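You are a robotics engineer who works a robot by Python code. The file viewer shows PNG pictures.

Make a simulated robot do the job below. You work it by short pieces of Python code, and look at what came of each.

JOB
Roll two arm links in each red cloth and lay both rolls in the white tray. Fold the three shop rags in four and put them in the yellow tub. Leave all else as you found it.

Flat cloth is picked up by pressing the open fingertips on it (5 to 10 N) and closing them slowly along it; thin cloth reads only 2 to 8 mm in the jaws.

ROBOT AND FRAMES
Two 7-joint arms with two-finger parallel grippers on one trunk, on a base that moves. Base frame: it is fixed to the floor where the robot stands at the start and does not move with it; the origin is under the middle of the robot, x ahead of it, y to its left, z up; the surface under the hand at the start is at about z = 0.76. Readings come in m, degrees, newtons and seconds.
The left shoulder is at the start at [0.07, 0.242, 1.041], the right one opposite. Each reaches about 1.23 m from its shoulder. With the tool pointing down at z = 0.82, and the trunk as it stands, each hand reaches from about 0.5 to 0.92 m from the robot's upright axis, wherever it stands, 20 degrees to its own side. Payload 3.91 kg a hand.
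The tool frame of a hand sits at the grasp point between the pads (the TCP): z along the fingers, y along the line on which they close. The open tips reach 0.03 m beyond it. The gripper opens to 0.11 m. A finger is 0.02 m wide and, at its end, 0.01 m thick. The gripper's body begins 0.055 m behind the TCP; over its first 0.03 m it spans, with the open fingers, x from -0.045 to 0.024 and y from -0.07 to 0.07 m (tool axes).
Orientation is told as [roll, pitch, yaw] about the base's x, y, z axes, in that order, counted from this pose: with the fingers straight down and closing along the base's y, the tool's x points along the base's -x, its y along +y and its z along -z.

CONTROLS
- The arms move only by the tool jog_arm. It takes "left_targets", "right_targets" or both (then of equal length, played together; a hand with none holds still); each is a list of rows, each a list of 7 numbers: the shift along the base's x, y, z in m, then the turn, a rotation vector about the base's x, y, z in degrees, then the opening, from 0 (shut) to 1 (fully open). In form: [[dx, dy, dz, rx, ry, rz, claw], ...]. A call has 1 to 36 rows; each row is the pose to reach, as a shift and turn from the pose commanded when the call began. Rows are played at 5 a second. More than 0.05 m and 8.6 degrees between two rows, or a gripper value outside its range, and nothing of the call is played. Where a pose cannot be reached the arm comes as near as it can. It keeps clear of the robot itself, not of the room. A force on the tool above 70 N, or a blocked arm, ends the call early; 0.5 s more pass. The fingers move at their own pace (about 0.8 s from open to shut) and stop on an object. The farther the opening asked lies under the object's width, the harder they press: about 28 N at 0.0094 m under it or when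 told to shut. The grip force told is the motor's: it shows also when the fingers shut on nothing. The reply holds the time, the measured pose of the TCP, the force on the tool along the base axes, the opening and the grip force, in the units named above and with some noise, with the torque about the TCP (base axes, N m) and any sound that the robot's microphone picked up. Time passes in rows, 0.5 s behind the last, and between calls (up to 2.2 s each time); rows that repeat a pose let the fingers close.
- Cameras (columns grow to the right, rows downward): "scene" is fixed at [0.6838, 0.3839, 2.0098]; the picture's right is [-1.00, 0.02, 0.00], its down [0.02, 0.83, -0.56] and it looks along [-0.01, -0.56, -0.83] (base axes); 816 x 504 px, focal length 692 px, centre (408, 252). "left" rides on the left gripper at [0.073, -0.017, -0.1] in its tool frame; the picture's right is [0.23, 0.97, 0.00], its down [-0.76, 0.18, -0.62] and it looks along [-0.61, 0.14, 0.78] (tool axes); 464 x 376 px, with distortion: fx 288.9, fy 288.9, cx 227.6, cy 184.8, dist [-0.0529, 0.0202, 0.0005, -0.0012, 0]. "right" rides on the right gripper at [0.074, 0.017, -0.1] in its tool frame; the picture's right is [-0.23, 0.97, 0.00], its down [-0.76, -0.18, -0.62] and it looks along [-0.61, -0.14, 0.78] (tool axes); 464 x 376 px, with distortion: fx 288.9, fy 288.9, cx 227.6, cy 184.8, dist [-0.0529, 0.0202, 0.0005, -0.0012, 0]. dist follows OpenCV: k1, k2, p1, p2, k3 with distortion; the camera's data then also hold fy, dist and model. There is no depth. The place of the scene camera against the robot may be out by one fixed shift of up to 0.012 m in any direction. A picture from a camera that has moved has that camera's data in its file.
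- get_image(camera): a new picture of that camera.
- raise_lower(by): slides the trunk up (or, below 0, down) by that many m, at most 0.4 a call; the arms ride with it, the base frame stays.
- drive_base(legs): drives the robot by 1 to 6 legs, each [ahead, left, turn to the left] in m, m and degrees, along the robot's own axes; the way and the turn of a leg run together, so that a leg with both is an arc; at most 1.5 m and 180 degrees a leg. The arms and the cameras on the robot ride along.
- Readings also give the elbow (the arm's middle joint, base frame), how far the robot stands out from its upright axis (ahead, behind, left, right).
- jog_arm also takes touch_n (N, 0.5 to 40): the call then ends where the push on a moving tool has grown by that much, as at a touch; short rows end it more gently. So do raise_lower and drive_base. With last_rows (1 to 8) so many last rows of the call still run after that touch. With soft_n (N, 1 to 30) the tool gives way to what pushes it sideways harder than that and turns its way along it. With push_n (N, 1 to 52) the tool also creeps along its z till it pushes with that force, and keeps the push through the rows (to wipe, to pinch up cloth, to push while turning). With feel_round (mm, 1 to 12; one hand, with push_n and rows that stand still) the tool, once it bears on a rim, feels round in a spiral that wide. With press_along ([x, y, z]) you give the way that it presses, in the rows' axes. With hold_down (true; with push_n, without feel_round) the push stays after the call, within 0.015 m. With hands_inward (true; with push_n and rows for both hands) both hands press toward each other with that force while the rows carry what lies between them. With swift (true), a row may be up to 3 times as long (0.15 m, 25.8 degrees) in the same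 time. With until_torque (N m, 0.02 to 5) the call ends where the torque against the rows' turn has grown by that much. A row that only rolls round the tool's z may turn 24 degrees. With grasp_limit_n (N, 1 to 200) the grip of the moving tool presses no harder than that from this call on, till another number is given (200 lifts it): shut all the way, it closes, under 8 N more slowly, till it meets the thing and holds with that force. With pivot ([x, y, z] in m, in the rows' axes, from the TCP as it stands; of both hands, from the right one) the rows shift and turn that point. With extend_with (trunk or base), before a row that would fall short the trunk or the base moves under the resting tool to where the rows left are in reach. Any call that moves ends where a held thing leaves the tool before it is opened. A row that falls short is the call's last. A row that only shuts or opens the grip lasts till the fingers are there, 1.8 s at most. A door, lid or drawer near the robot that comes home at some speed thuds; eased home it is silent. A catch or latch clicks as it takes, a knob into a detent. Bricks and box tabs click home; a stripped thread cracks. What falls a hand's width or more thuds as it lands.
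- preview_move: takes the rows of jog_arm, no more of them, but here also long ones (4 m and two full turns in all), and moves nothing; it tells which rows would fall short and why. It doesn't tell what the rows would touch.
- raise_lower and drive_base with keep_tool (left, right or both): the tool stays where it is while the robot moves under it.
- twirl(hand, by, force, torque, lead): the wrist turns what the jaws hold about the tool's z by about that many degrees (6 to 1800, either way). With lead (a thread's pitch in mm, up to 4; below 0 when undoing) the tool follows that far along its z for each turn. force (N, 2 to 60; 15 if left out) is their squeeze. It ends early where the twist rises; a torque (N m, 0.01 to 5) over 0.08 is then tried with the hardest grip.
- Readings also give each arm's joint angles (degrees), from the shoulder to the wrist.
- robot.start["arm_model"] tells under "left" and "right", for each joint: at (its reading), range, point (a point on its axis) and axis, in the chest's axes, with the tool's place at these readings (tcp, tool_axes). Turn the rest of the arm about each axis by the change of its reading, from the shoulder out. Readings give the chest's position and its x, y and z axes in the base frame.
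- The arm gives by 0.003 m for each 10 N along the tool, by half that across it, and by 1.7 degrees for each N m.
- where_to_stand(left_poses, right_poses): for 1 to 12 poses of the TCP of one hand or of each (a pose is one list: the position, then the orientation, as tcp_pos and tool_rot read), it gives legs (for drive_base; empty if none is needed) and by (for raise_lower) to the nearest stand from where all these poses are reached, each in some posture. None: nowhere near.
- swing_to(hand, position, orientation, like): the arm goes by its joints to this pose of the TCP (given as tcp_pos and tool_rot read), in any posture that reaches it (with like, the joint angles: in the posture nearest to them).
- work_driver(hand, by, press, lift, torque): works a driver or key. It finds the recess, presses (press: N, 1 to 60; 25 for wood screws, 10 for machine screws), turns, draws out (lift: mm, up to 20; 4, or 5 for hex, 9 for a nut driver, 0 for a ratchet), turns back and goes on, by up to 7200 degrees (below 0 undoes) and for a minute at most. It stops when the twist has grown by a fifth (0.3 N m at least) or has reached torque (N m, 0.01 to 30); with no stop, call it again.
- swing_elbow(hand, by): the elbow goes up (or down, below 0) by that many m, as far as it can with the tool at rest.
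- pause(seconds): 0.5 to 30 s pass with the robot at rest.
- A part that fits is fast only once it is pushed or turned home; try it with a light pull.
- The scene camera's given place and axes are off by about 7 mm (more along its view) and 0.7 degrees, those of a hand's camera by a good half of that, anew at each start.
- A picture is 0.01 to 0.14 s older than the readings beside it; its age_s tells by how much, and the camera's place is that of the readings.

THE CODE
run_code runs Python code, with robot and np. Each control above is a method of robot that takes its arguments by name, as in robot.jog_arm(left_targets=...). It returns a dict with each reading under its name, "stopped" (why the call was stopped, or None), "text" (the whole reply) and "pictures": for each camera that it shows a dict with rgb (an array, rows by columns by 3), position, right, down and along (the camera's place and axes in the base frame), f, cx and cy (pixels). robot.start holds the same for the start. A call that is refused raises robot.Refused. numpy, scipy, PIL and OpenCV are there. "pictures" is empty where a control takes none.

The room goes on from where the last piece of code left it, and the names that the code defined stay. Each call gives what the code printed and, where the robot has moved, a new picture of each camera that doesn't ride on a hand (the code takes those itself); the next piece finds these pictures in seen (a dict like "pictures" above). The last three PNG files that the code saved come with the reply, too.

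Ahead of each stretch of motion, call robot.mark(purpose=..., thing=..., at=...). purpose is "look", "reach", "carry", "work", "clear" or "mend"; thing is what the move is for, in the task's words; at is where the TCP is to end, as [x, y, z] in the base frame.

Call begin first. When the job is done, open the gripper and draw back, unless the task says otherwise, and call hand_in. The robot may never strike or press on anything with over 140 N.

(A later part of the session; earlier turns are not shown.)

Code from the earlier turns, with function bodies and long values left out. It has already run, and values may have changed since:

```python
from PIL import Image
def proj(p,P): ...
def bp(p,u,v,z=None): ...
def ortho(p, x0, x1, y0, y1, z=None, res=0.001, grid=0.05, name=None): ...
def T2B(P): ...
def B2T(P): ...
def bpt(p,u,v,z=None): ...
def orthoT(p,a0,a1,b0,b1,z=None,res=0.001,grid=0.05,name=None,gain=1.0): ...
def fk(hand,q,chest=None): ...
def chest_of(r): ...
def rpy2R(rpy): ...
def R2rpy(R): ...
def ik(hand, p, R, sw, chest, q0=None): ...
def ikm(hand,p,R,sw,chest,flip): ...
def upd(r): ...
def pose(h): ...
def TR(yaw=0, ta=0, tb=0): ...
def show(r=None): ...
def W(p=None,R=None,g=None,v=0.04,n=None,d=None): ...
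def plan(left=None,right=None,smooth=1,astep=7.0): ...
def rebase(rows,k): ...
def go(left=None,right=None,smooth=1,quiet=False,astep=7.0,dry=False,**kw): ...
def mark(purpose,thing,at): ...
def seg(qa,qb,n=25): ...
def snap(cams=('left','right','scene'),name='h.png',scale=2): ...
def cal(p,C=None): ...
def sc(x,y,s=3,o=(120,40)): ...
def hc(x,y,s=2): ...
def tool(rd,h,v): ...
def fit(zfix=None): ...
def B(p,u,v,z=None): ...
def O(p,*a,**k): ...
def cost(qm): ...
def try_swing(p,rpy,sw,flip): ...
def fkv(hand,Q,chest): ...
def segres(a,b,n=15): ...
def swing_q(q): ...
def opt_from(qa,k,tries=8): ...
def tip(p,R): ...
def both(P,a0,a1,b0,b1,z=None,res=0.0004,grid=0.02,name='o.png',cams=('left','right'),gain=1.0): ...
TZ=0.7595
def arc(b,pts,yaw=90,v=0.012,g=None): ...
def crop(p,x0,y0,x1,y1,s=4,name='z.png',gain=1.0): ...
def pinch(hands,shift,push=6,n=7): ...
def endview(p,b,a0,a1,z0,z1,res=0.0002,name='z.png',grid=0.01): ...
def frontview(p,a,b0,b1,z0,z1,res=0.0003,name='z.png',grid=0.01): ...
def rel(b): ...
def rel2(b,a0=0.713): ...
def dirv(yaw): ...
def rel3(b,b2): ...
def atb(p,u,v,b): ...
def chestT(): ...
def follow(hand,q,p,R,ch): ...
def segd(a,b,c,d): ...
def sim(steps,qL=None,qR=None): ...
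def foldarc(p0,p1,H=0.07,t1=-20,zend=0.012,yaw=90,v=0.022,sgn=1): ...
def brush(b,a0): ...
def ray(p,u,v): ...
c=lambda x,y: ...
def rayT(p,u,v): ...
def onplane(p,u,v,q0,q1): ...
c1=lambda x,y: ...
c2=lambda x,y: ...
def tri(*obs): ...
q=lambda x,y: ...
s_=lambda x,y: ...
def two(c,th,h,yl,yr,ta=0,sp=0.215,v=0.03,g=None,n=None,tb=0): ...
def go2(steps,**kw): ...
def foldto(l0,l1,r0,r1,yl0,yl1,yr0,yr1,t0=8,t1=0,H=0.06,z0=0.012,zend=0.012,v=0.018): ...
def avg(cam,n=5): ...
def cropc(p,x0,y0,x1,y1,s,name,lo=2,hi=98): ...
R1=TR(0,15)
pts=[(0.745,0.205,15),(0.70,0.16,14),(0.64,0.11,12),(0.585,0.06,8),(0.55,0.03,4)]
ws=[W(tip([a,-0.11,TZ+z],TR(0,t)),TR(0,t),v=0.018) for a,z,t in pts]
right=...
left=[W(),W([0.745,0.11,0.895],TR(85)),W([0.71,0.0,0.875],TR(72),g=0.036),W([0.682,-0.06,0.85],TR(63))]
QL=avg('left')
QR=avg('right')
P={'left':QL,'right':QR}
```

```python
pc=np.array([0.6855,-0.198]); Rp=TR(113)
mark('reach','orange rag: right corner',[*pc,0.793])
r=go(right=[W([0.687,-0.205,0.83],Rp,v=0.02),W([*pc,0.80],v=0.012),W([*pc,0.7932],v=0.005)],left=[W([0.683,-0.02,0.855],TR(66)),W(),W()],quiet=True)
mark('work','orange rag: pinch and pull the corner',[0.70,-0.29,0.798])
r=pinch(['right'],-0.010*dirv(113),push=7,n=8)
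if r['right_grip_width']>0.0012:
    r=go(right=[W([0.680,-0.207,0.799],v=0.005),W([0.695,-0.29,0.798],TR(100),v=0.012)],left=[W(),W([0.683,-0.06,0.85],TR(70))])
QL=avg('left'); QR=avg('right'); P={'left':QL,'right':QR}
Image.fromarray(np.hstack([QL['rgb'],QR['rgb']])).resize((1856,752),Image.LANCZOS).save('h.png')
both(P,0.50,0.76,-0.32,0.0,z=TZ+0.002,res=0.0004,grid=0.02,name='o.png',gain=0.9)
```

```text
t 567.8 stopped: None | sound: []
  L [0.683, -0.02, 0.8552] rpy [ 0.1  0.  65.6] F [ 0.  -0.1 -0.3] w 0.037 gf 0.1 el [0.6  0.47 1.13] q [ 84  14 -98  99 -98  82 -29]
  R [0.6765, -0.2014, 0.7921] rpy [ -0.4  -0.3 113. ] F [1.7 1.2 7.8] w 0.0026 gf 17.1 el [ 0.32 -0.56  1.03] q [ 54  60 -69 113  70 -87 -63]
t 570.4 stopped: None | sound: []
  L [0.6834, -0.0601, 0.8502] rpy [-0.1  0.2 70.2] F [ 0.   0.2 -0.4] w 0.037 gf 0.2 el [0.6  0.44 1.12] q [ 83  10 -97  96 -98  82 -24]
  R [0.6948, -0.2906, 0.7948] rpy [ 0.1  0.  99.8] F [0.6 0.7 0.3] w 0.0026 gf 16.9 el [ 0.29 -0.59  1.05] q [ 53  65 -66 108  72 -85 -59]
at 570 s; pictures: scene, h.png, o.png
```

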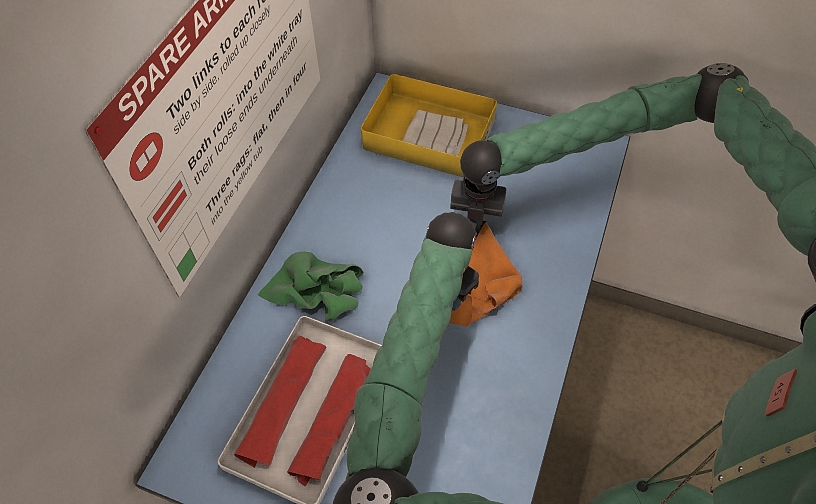

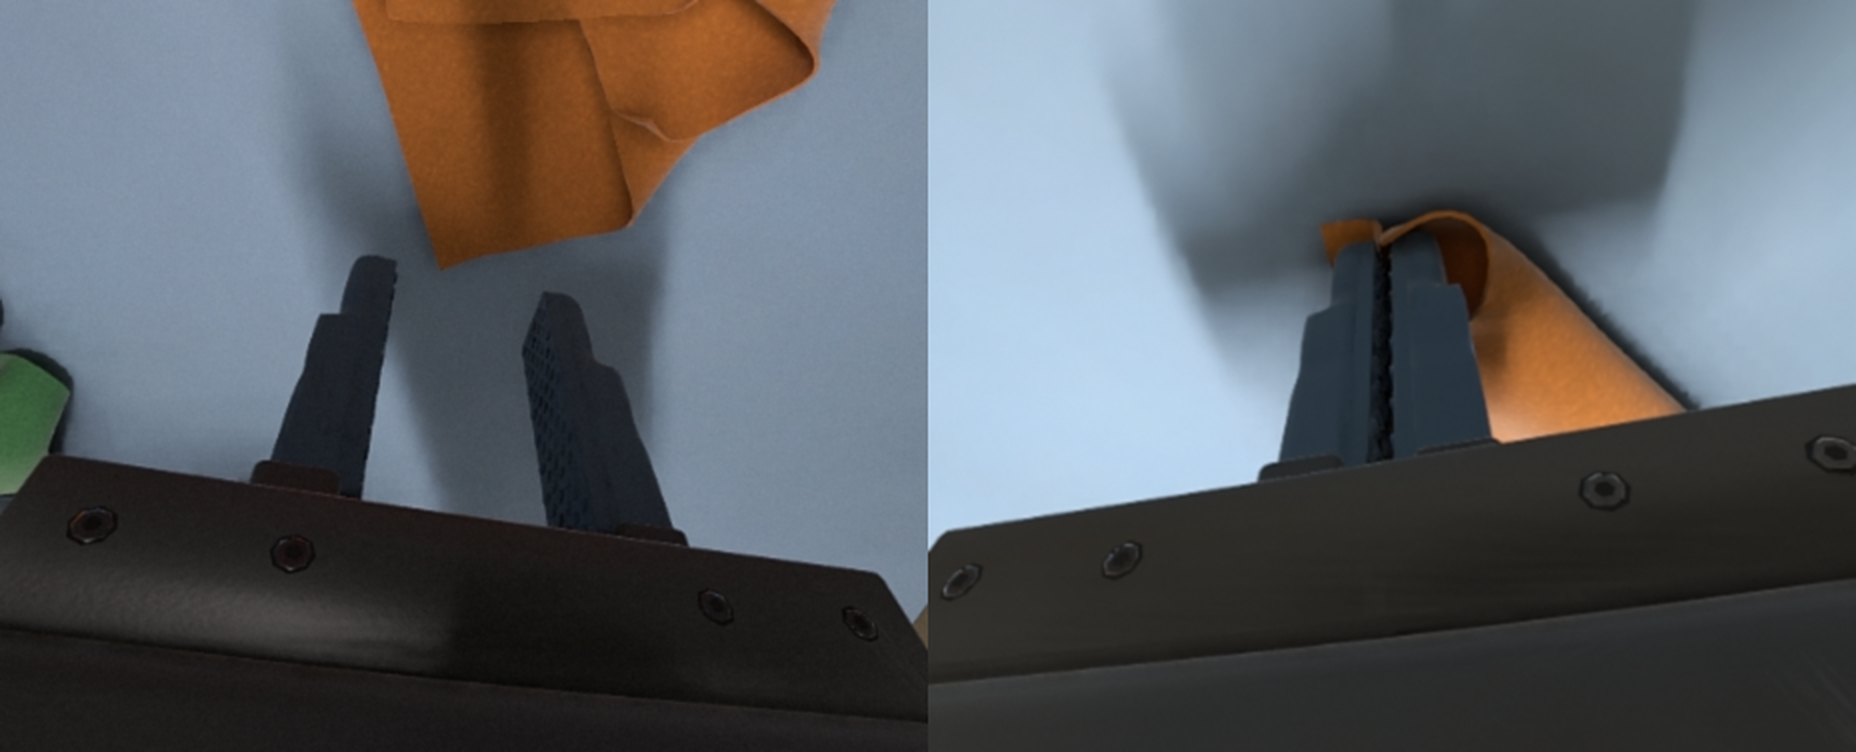

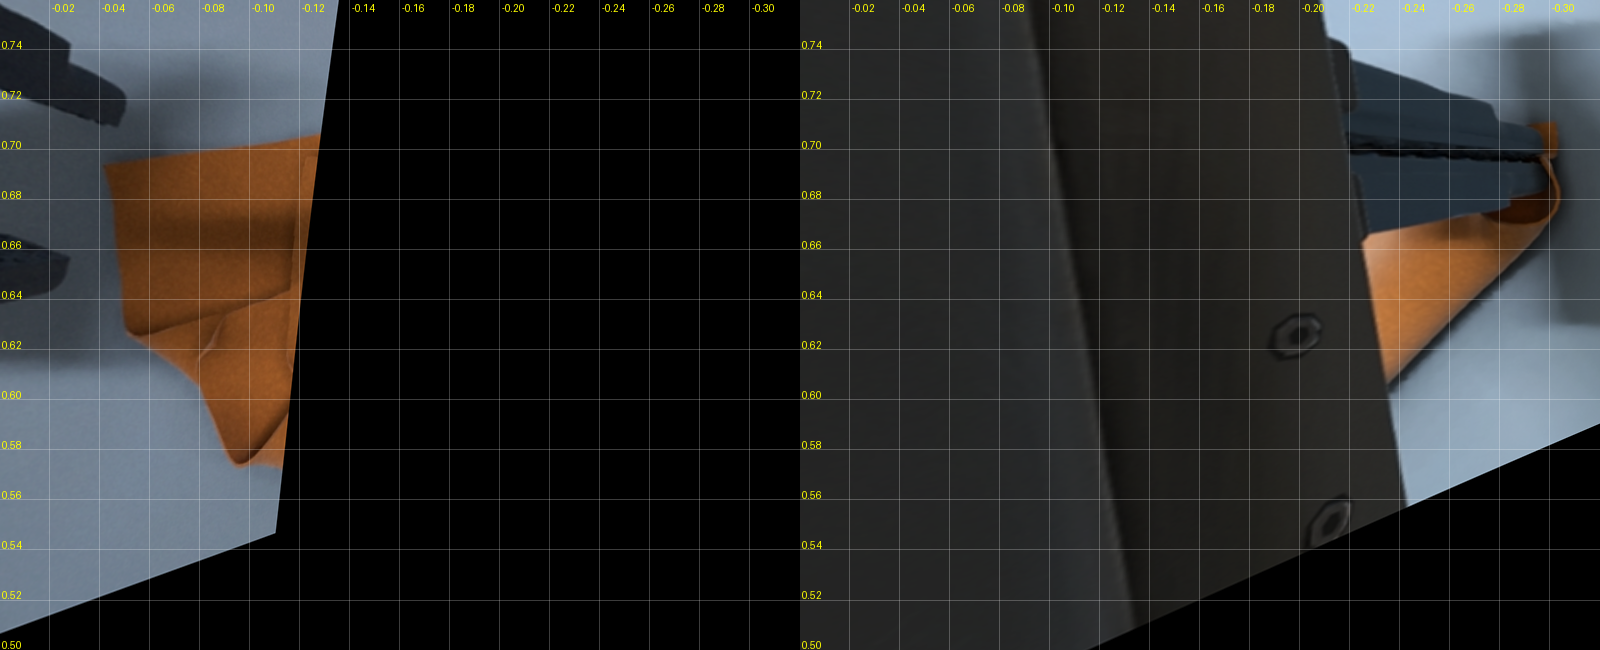

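```python
pc=np.array([0.6707,-0.059]); Rp=TR(98)
mark('reach','orange rag: left corner',[*pc,0.793])
r=go(left=[W([0.673,-0.059,0.82],Rp,v=0.015),W([*pc,0.80],v=0.012),W([*pc,0.7932],v=0.005)],quiet=True)
mark('work','orange rag: pinch the left corner',[*pc,0.792])
r=pinch(['left'],-0.008*dirv(98),push=7,n=8)
P=snap()
```

```text
t 577.5 stopped: None | sound: []
  L [0.6635, -0.0601, 0.7922] rpy [-0.1  0.1 98.3] F [ 1.4 -1.5  6.5] w 0.0 gf 14.5 el [0.6  0.43 1.08] q [  78   10  -98   96 -103   80    6]
  R [0.6944, -0.2901, 0.795] rpy [ 0.1 -0.1 99.8] F [0.7 1.6 0.3] w 0.0026 gf 17.3 el [ 0.29 -0.59  1.04] q [ 53  65 -66 108  72 -85 -59]
at 578 s; pictures: scene, h.png
```

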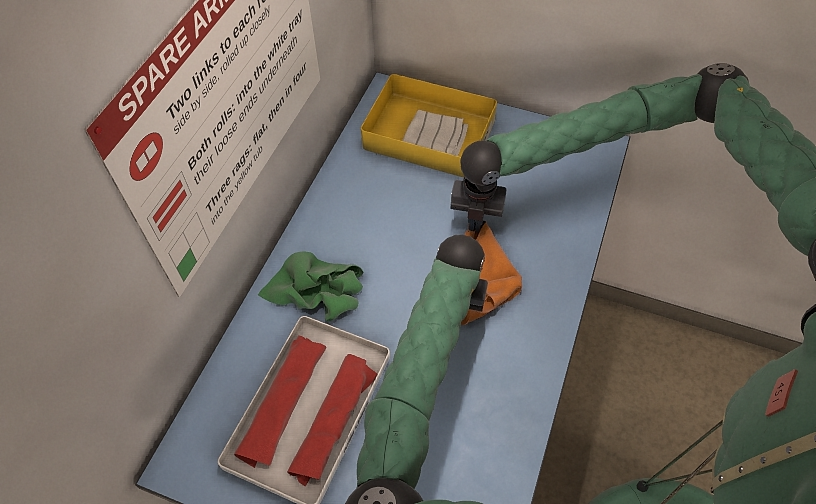

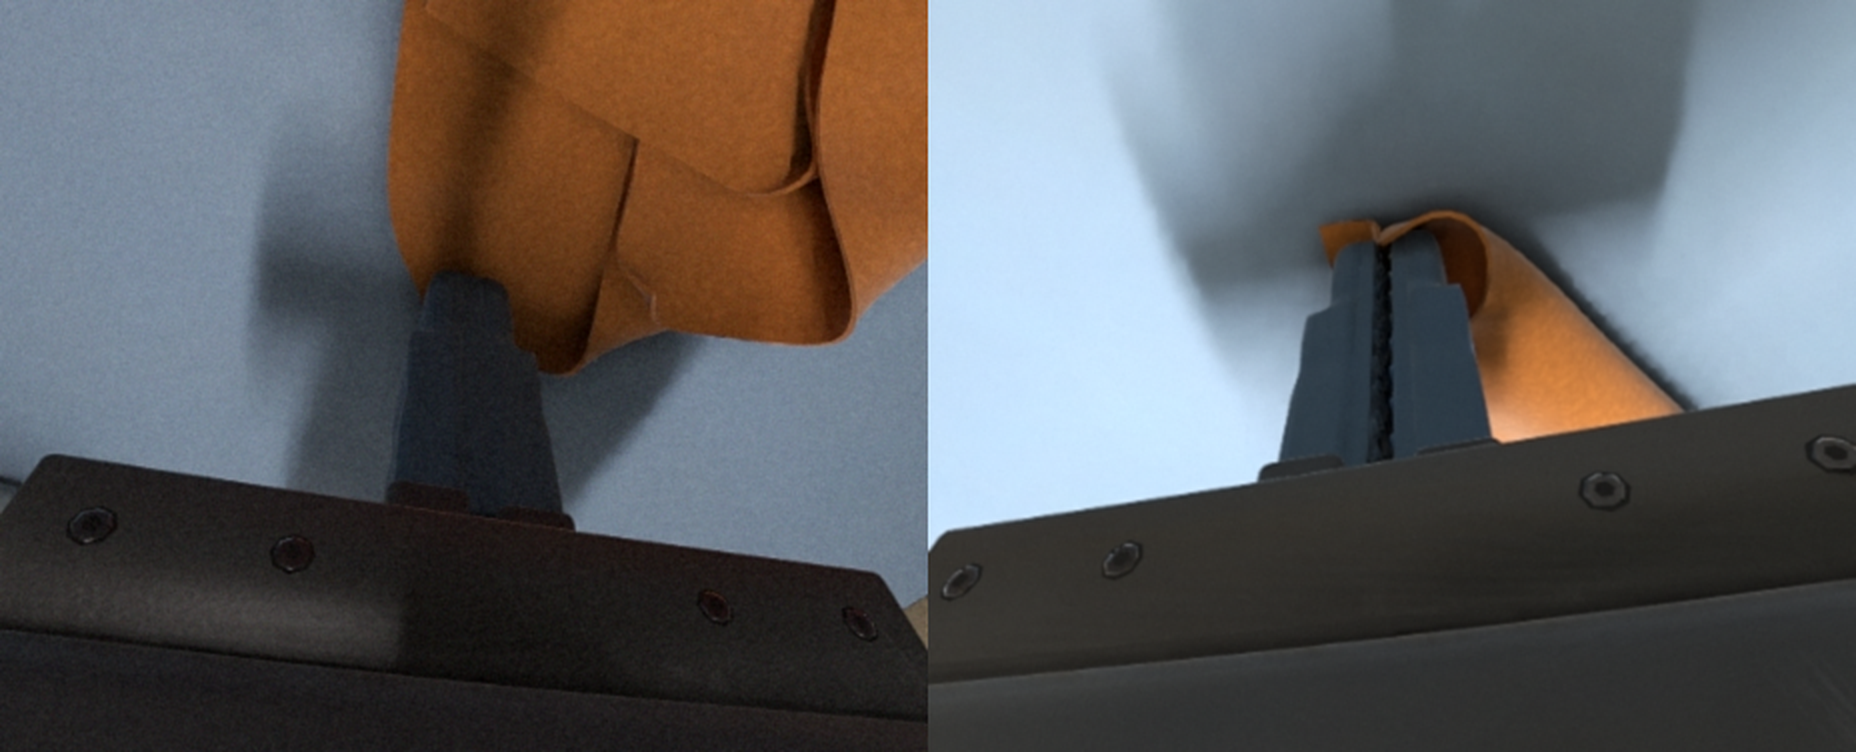

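```python
mark('mend','orange rag: left corner again',[0.655,-0.06,0.80])
r=go(left=[W([0.6635,-0.060,0.803],v=0.005),W([0.655,-0.060,0.812],g=0.044,n=4)],right=[W([0.692,-0.285,0.797]),W([0.685,-0.275,0.797])])
QL=avg('left'); P={'left':QL}
Image.fromarray(QL['rgb']).resize((928,752),Image.LANCZOS).save('h.png')
O(QL,0.58,0.74,-0.14,0.0,z=TZ+0.002,res=0.00025,grid=0.01,name='o.png',gain=1.3)
```

```text
t 579.5 stopped: None | sound: []
  L [0.6543, -0.0602, 0.8088] rpy [ 0.1 -0.2 98.3] F [ 0.   0.  -0.5] w 0.0439 gf 0.1 el [0.6  0.44 1.08] q [  79   10  -98   97 -102   82    7]
  R [0.6852, -0.2757, 0.7969] rpy [ 0.1  0.  99.8] F [1.  0.6 0.1] w 0.0026 gf 17.4 el [ 0.29 -0.58  1.04] q [ 53  65 -66 110  72 -86 -57]
at 580 s; pictures: scene, h.png, o.png
```

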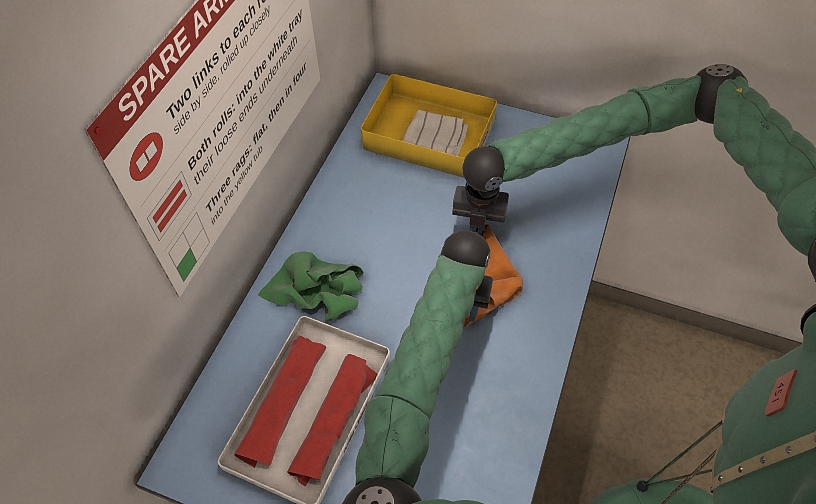

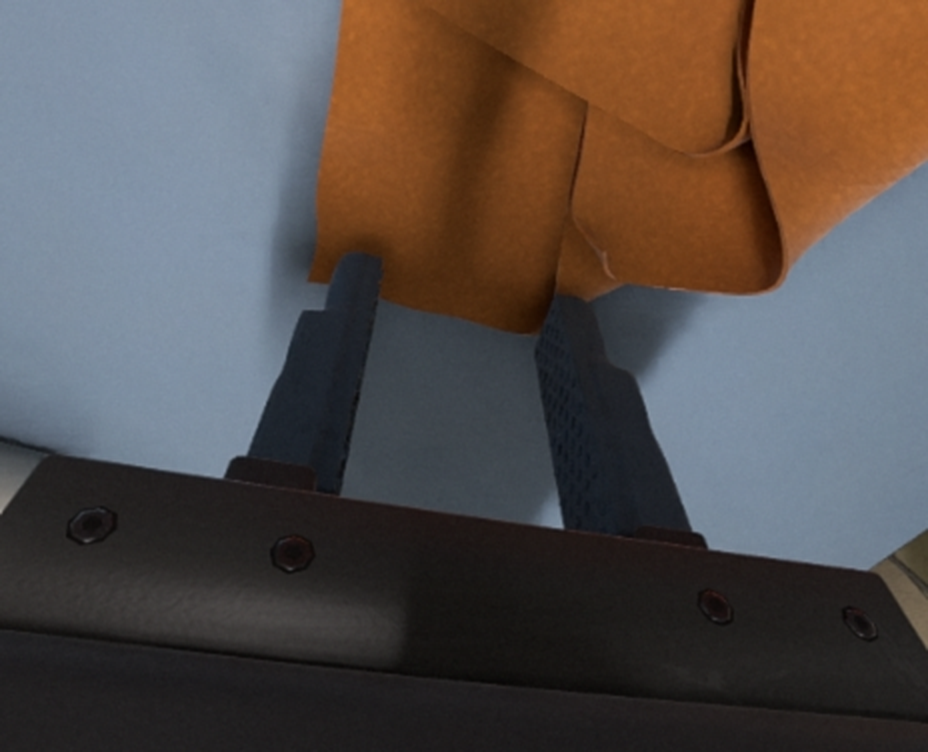

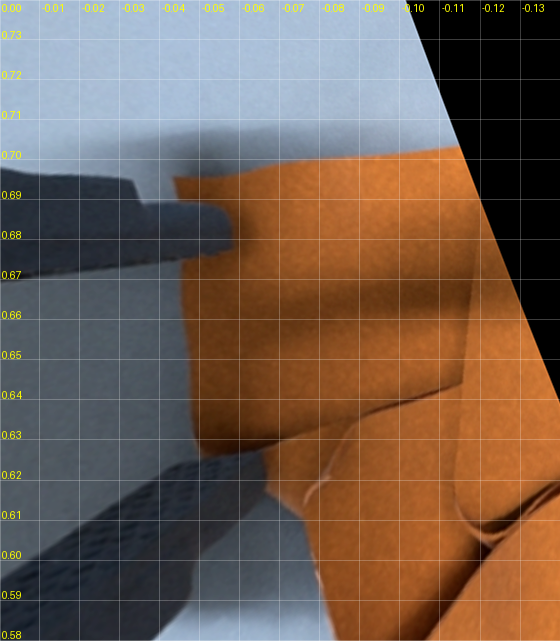

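```python
pc=np.array([0.669,-0.060]); Rp=TR(96)
r=go(left=[W([*pc,0.803],Rp,g=0.047,n=3),W([*pc,0.7932],v=0.005)],quiet=True)
P0=snap(('left',),name='h2.png')
r=pinch(['left'],-0.003*dirv(96),push=7,n=10)
P=snap()
```

```text
t 587.5 stopped: None | sound: []
  L [0.6661, -0.0603, 0.7921] rpy [-0.2  0.  95.9] F [ 1.4 -0.4  7.8] w 0.0026 gf 17.1 el [0.6  0.43 1.08] q [  78   10  -98   95 -103   80    3]
  R [0.6851, -0.2758, 0.7969] rpy [ 0.1  0.  99.8] F [0.9 0.7 0.3] w 0.0026 gf 17.1 el [ 0.29 -0.58  1.04] q [ 53  64 -66 110  72 -86 -57]
at 588 s; pictures: scene, h2.png, h.png
```

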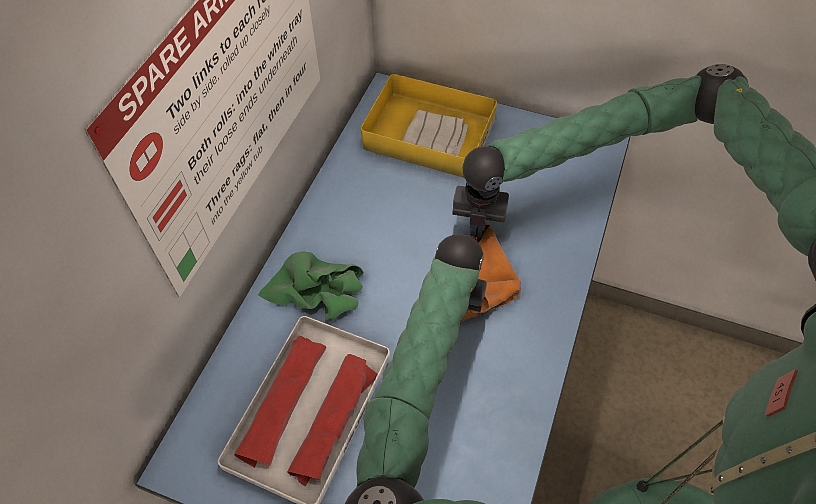

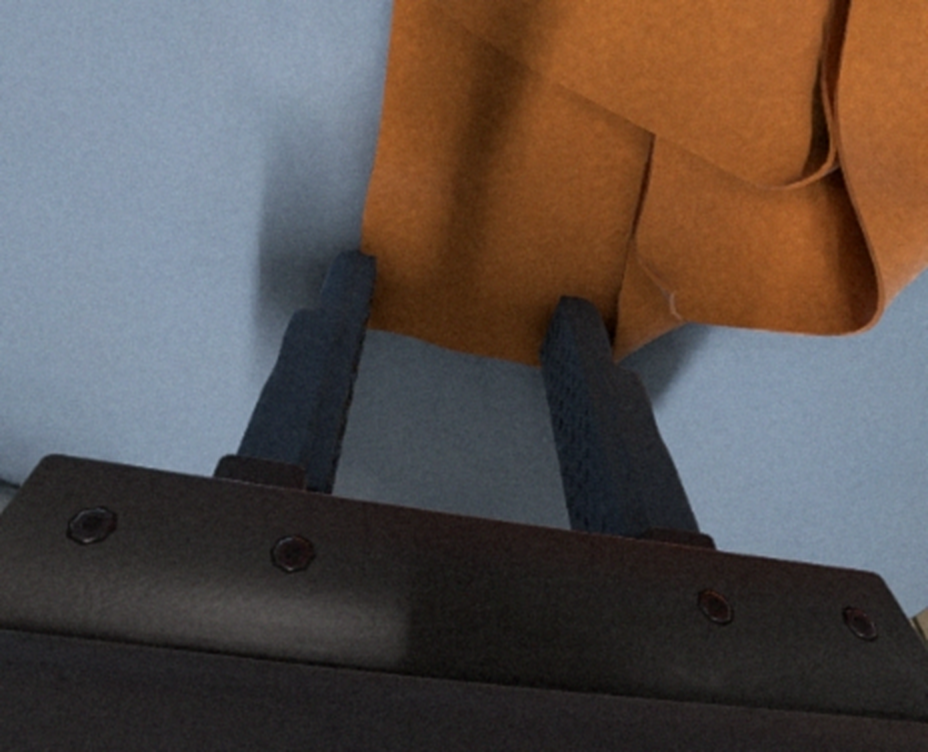

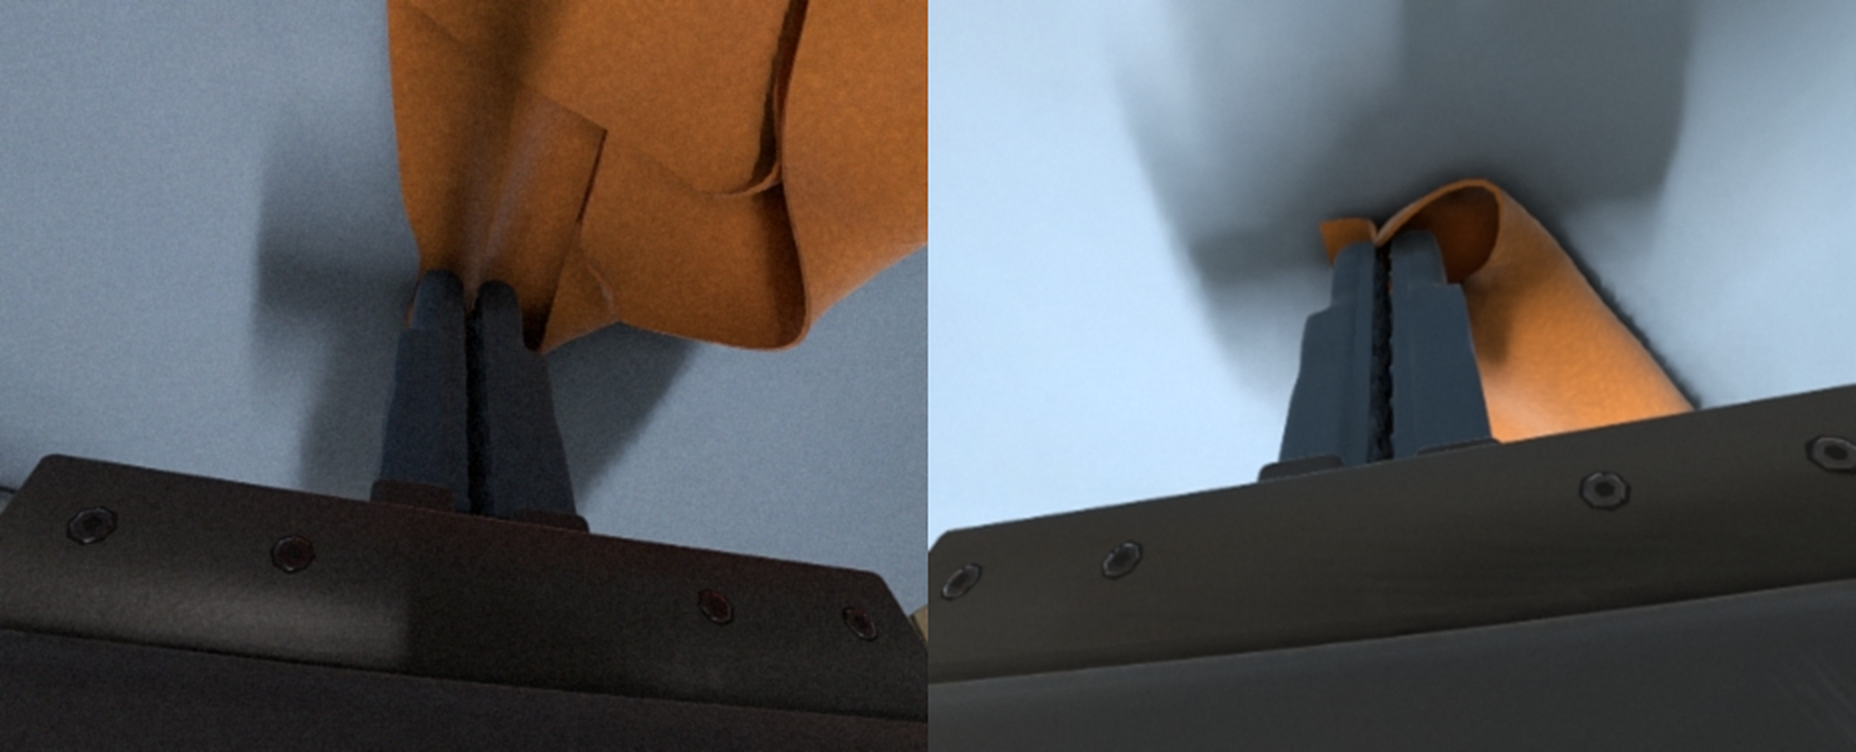

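```python
st=[two((0.676,-0.166),-85,0.02,95,98,0,0.22,v=0.01),two((0.69,-0.15),-86,0.09,94,96,8,0.228,v=0.025),two((0.735,-0.13),-88,0.18,92,93,17,0.232),two((0.795,-0.115),-90,0.265,90,90,25,0.234,v=0.025)]
go2(st,dry=True)
mark('work','orange rag: lift it by two corners',[0.785,-0.115,1.05])
r=go2(st)
r=upd(robot.pause(seconds=0.5)); show()
P=snap()
crop(P['scene'],330,130,560,380,s=4,name='z.png')
```

```text
15 rows; every row is in reach
t 590.9 stopped: None | sound: []
  L [0.7824, 0.0018, 1.0481] rpy [-25.1   0.2  90. ] F [-0.2  0.3 -0.7] w 0.0026 gf 16.9 el [0.59 0.5  1.24] q [  96   17  -93  100 -110   85   -5]
  R [0.7821, -0.2317, 1.0511] rpy [-24.9   0.2  89.9] F [0.7 1.2 0.1] w 0.0023 gf 16.5 el [ 0.35 -0.57  1.1 ] q [ 68  61 -57 114  66 -89 -44]
t 591.5 stopped: None | sound: []
  L [0.7824, 0.0018, 1.0478] rpy [-25.1   0.2  90. ] F [-0.2  0.1 -0.5] w 0.0026 gf 16.7 el [0.59 0.5  1.24] q [  96   17  -93  100 -110   85   -5]
  R [0.7821, -0.2316, 1.051] rpy [-24.9   0.2  89.9] F [0.8 1.3 0.1] w 0.0023 gf 16.4 el [ 0.35 -0.57  1.1 ] q [ 68  61 -57 114  66 -89 -44]
at 592 s; pictures: scene, h.png, z.png
```

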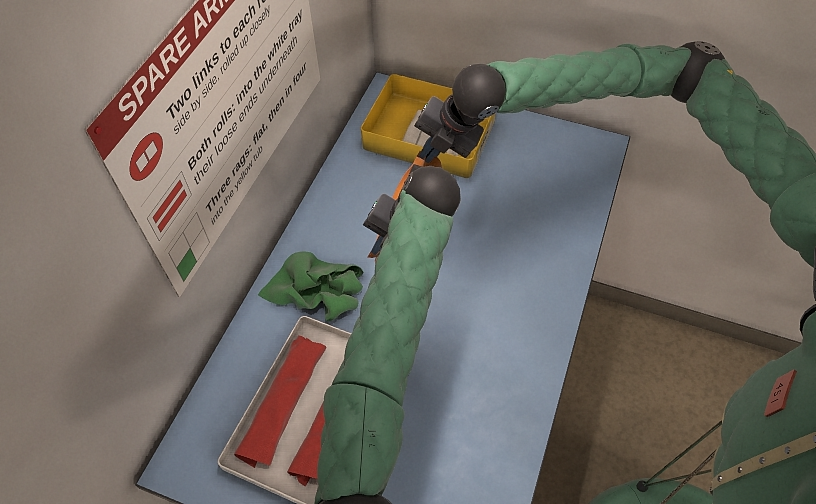

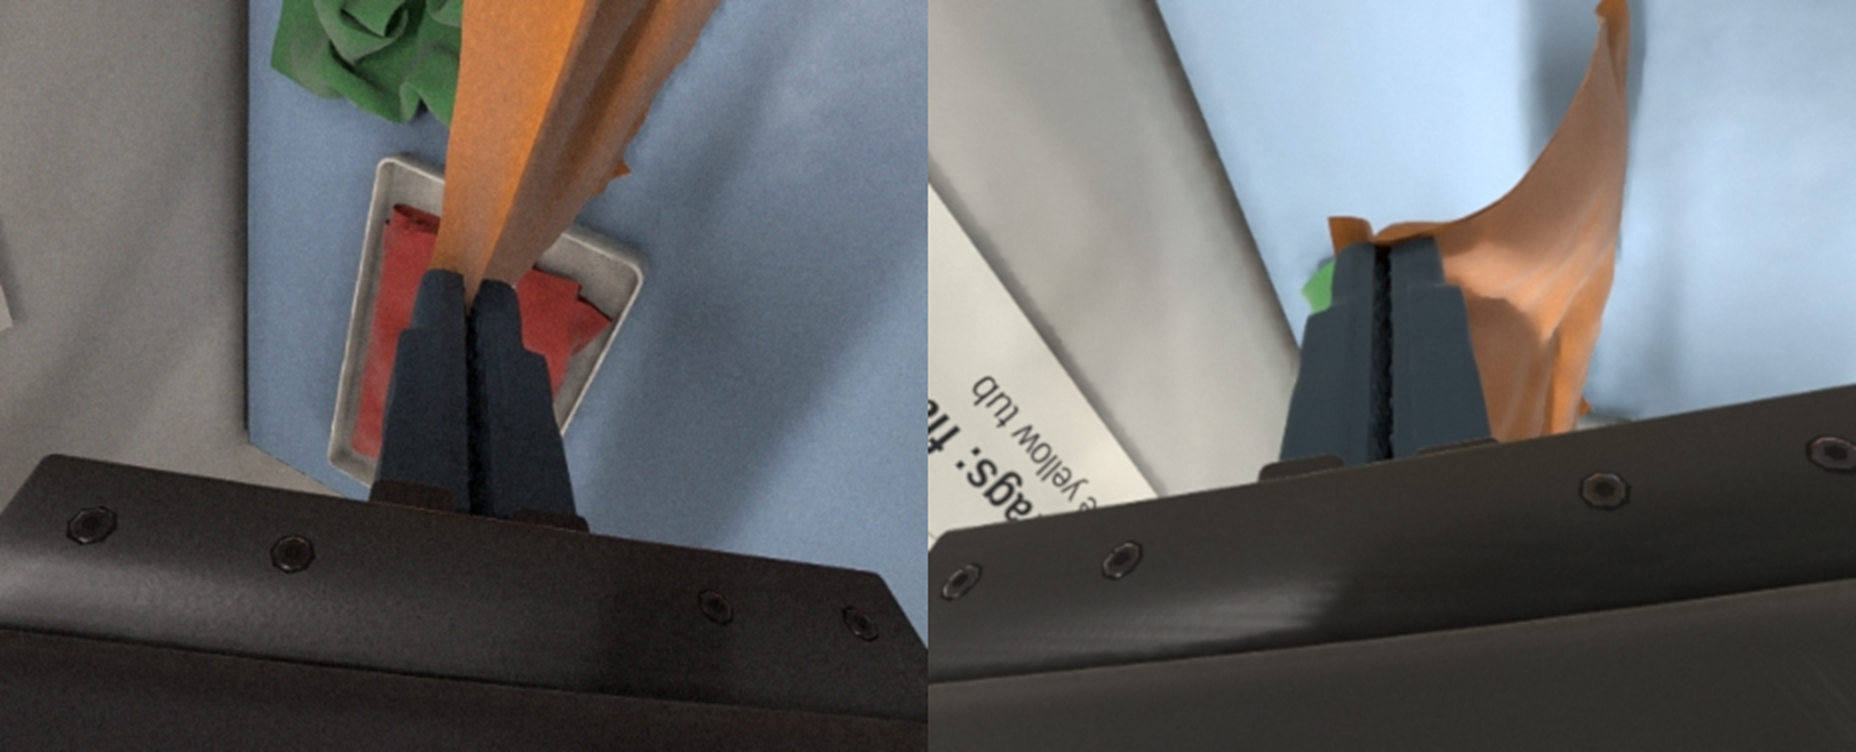

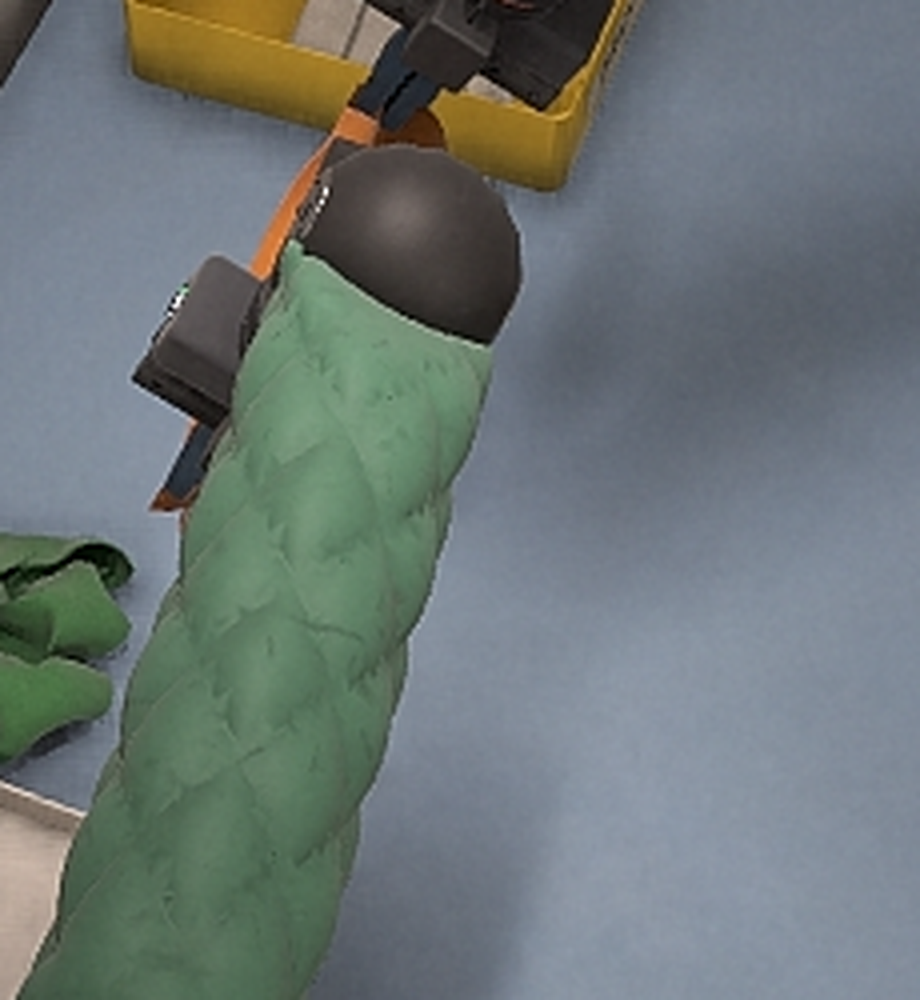

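```python
sp=0.236
st=[two((0.775,-0.11),-90,0.222,90,90,25,sp,v=0.016),two((0.72,-0.105),-90,0.168,90,90,23,sp,v=0.02),two((0.65,-0.10),-90,0.11,90,90,20,sp,v=0.022),two((0.58,-0.10),-90,0.055,90,90,16,sp,v=0.022),two((0.54,-0.10),-90,0.025,90,90,12,sp,v=0.02),two((0.505,-0.10),-90,0.012,90,90,8,sp,v=0.014)]
mark('work','orange rag: lay it flat',[0.50,-0.10,0.80])
r=go2(st)
P=snap()
both(P,0.44,0.80,-0.28,0.10,z=TZ+0.002,res=0.0007,grid=0.02,name='o.png',gain=0.9,cams=('left','scene','right'))
```

```text
t 596.8 stopped: None | sound: []
  L [0.5007, 0.0188, 0.8018] rpy [-8.1  0.1 90.1] F [ 0.1 -0.6 -0.4] w 0.0026 gf 16.9 el [0.58 0.5  1.08] q [  79   17 -104  123 -117   84   19]
  R [0.501, -0.2175, 0.8014] rpy [-8.2  0.  90.1] F [1.1 1.3 0.6] w 0.0023 gf 16.7 el [ 0.19 -0.63  1.08] q [ 44  76 -69 137  58 -78 -28]
at 597 s; pictures: scene, h.png, o.png
```

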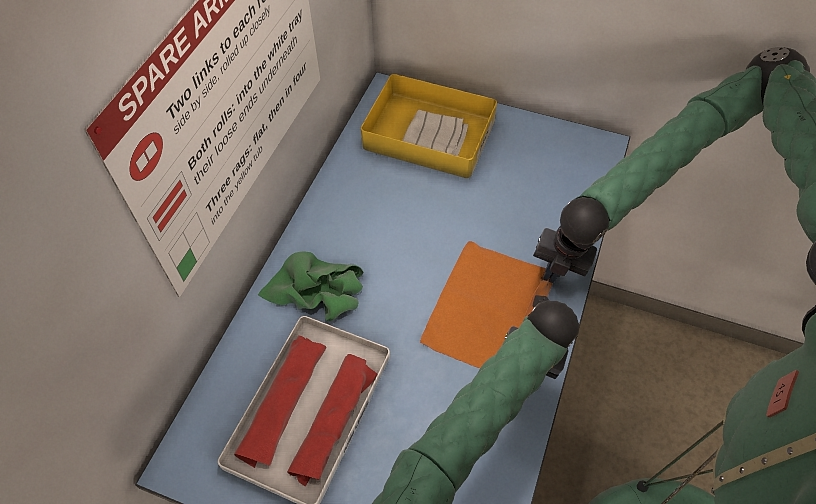

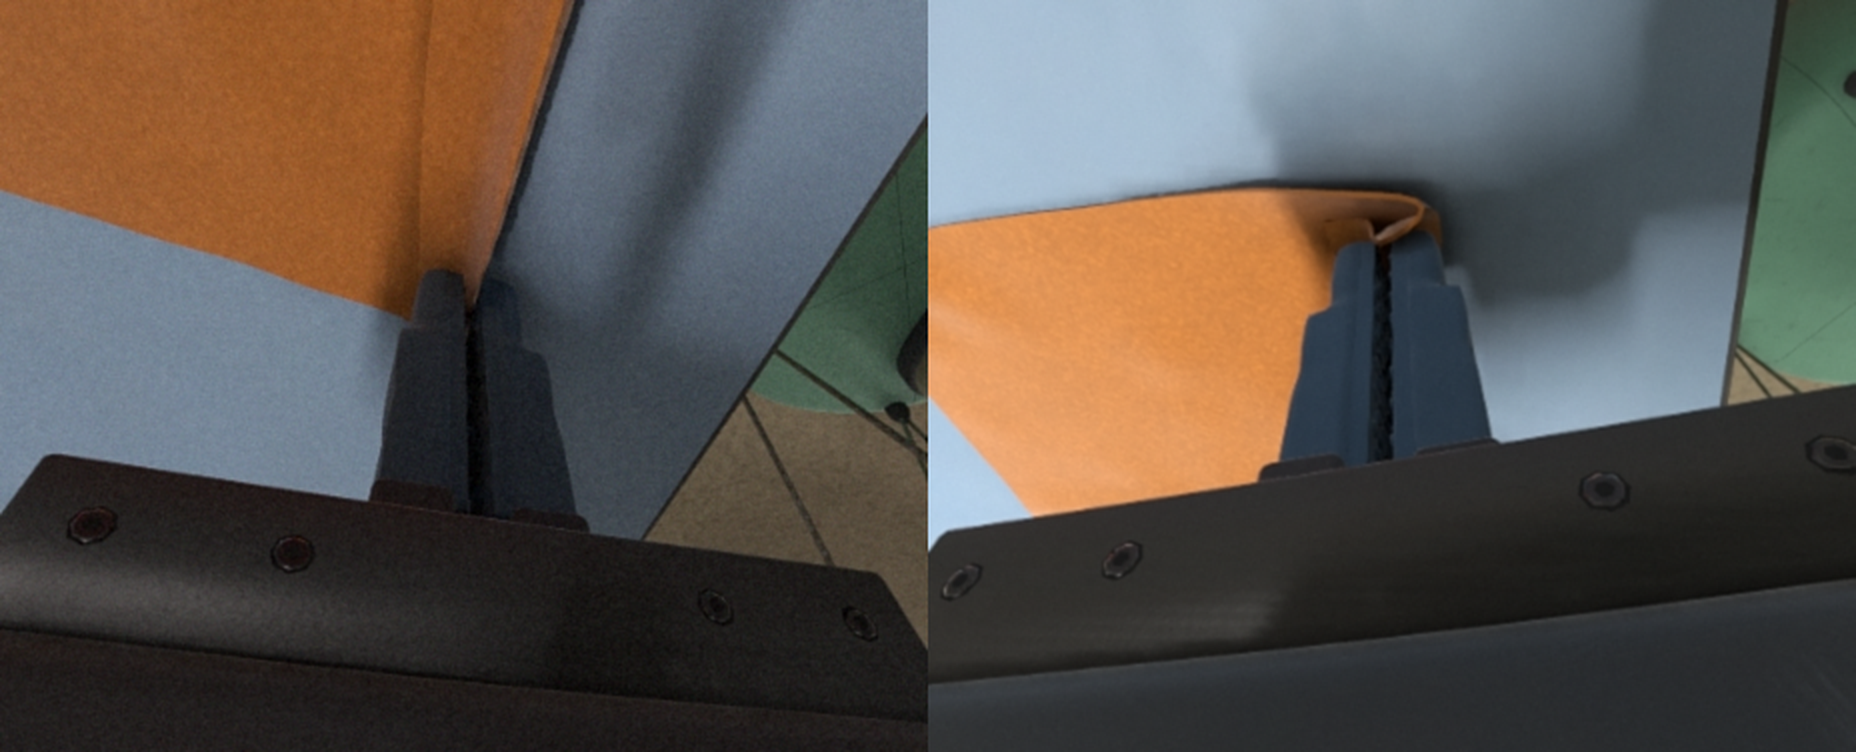

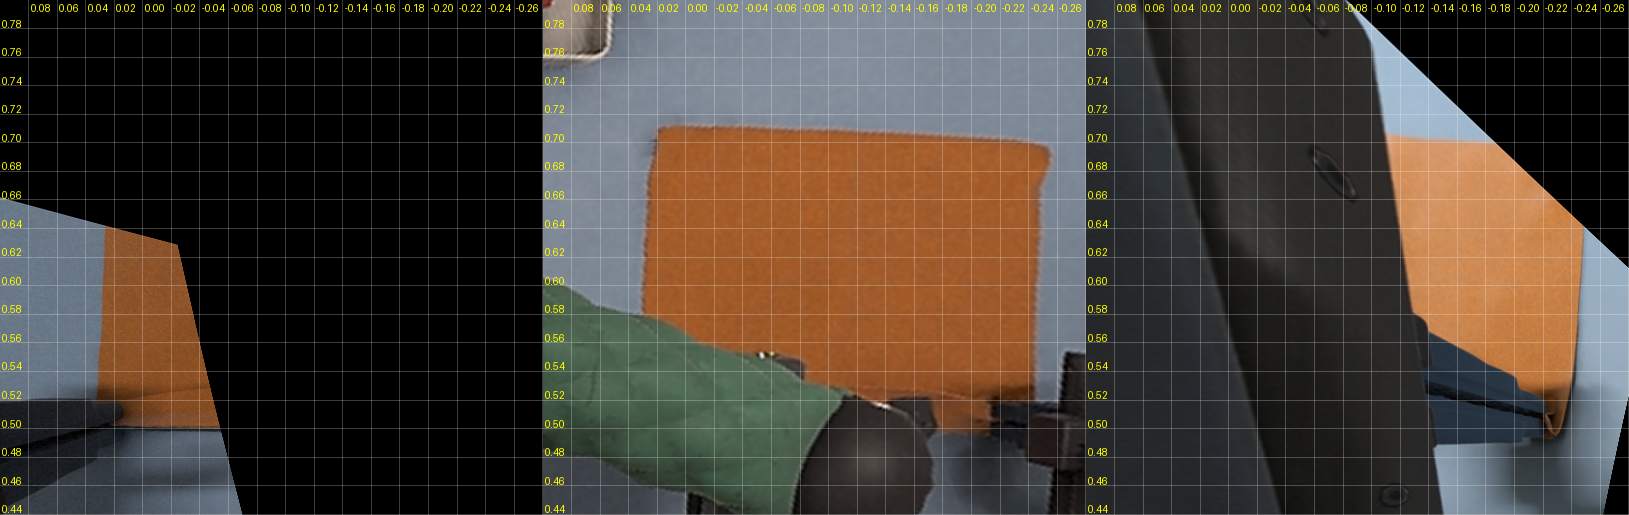

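```python
st=foldto((0.505,0.0188),(0.679,0.012),(0.505,-0.2175),(0.668,-0.223),90,88,90,88,H=0.06,zend=0.012)
mark('work','orange rag: first fold',[0.674,-0.105,0.80])
r=go2(st)
P=snap()
both(P,0.52,0.76,-0.28,0.08,z=TZ+0.002,res=0.0006,grid=0.02,name='o.png',gain=0.9,cams=('left','scene','right'))
```

```text
t 601.2 stopped: None | sound: []
  L [0.6793, 0.0118, 0.8016] rpy [ 0.4 -0.2 87.8] F [-0.1 -0.5 -0.4] w 0.0026 gf 16.9 el [0.59 0.5  1.09] q [  80   17  -99  100 -102   80   -8]
  R [0.6681, -0.2234, 0.8019] rpy [-0.1 -0.1 88.1] F [0.8 1.  0.4] w 0.0023 gf 17.3 el [ 0.3  -0.57  1.03] q [ 53  62 -66 114  70 -88 -39]
at 601 s; pictures: scene, h.png, o.png
```

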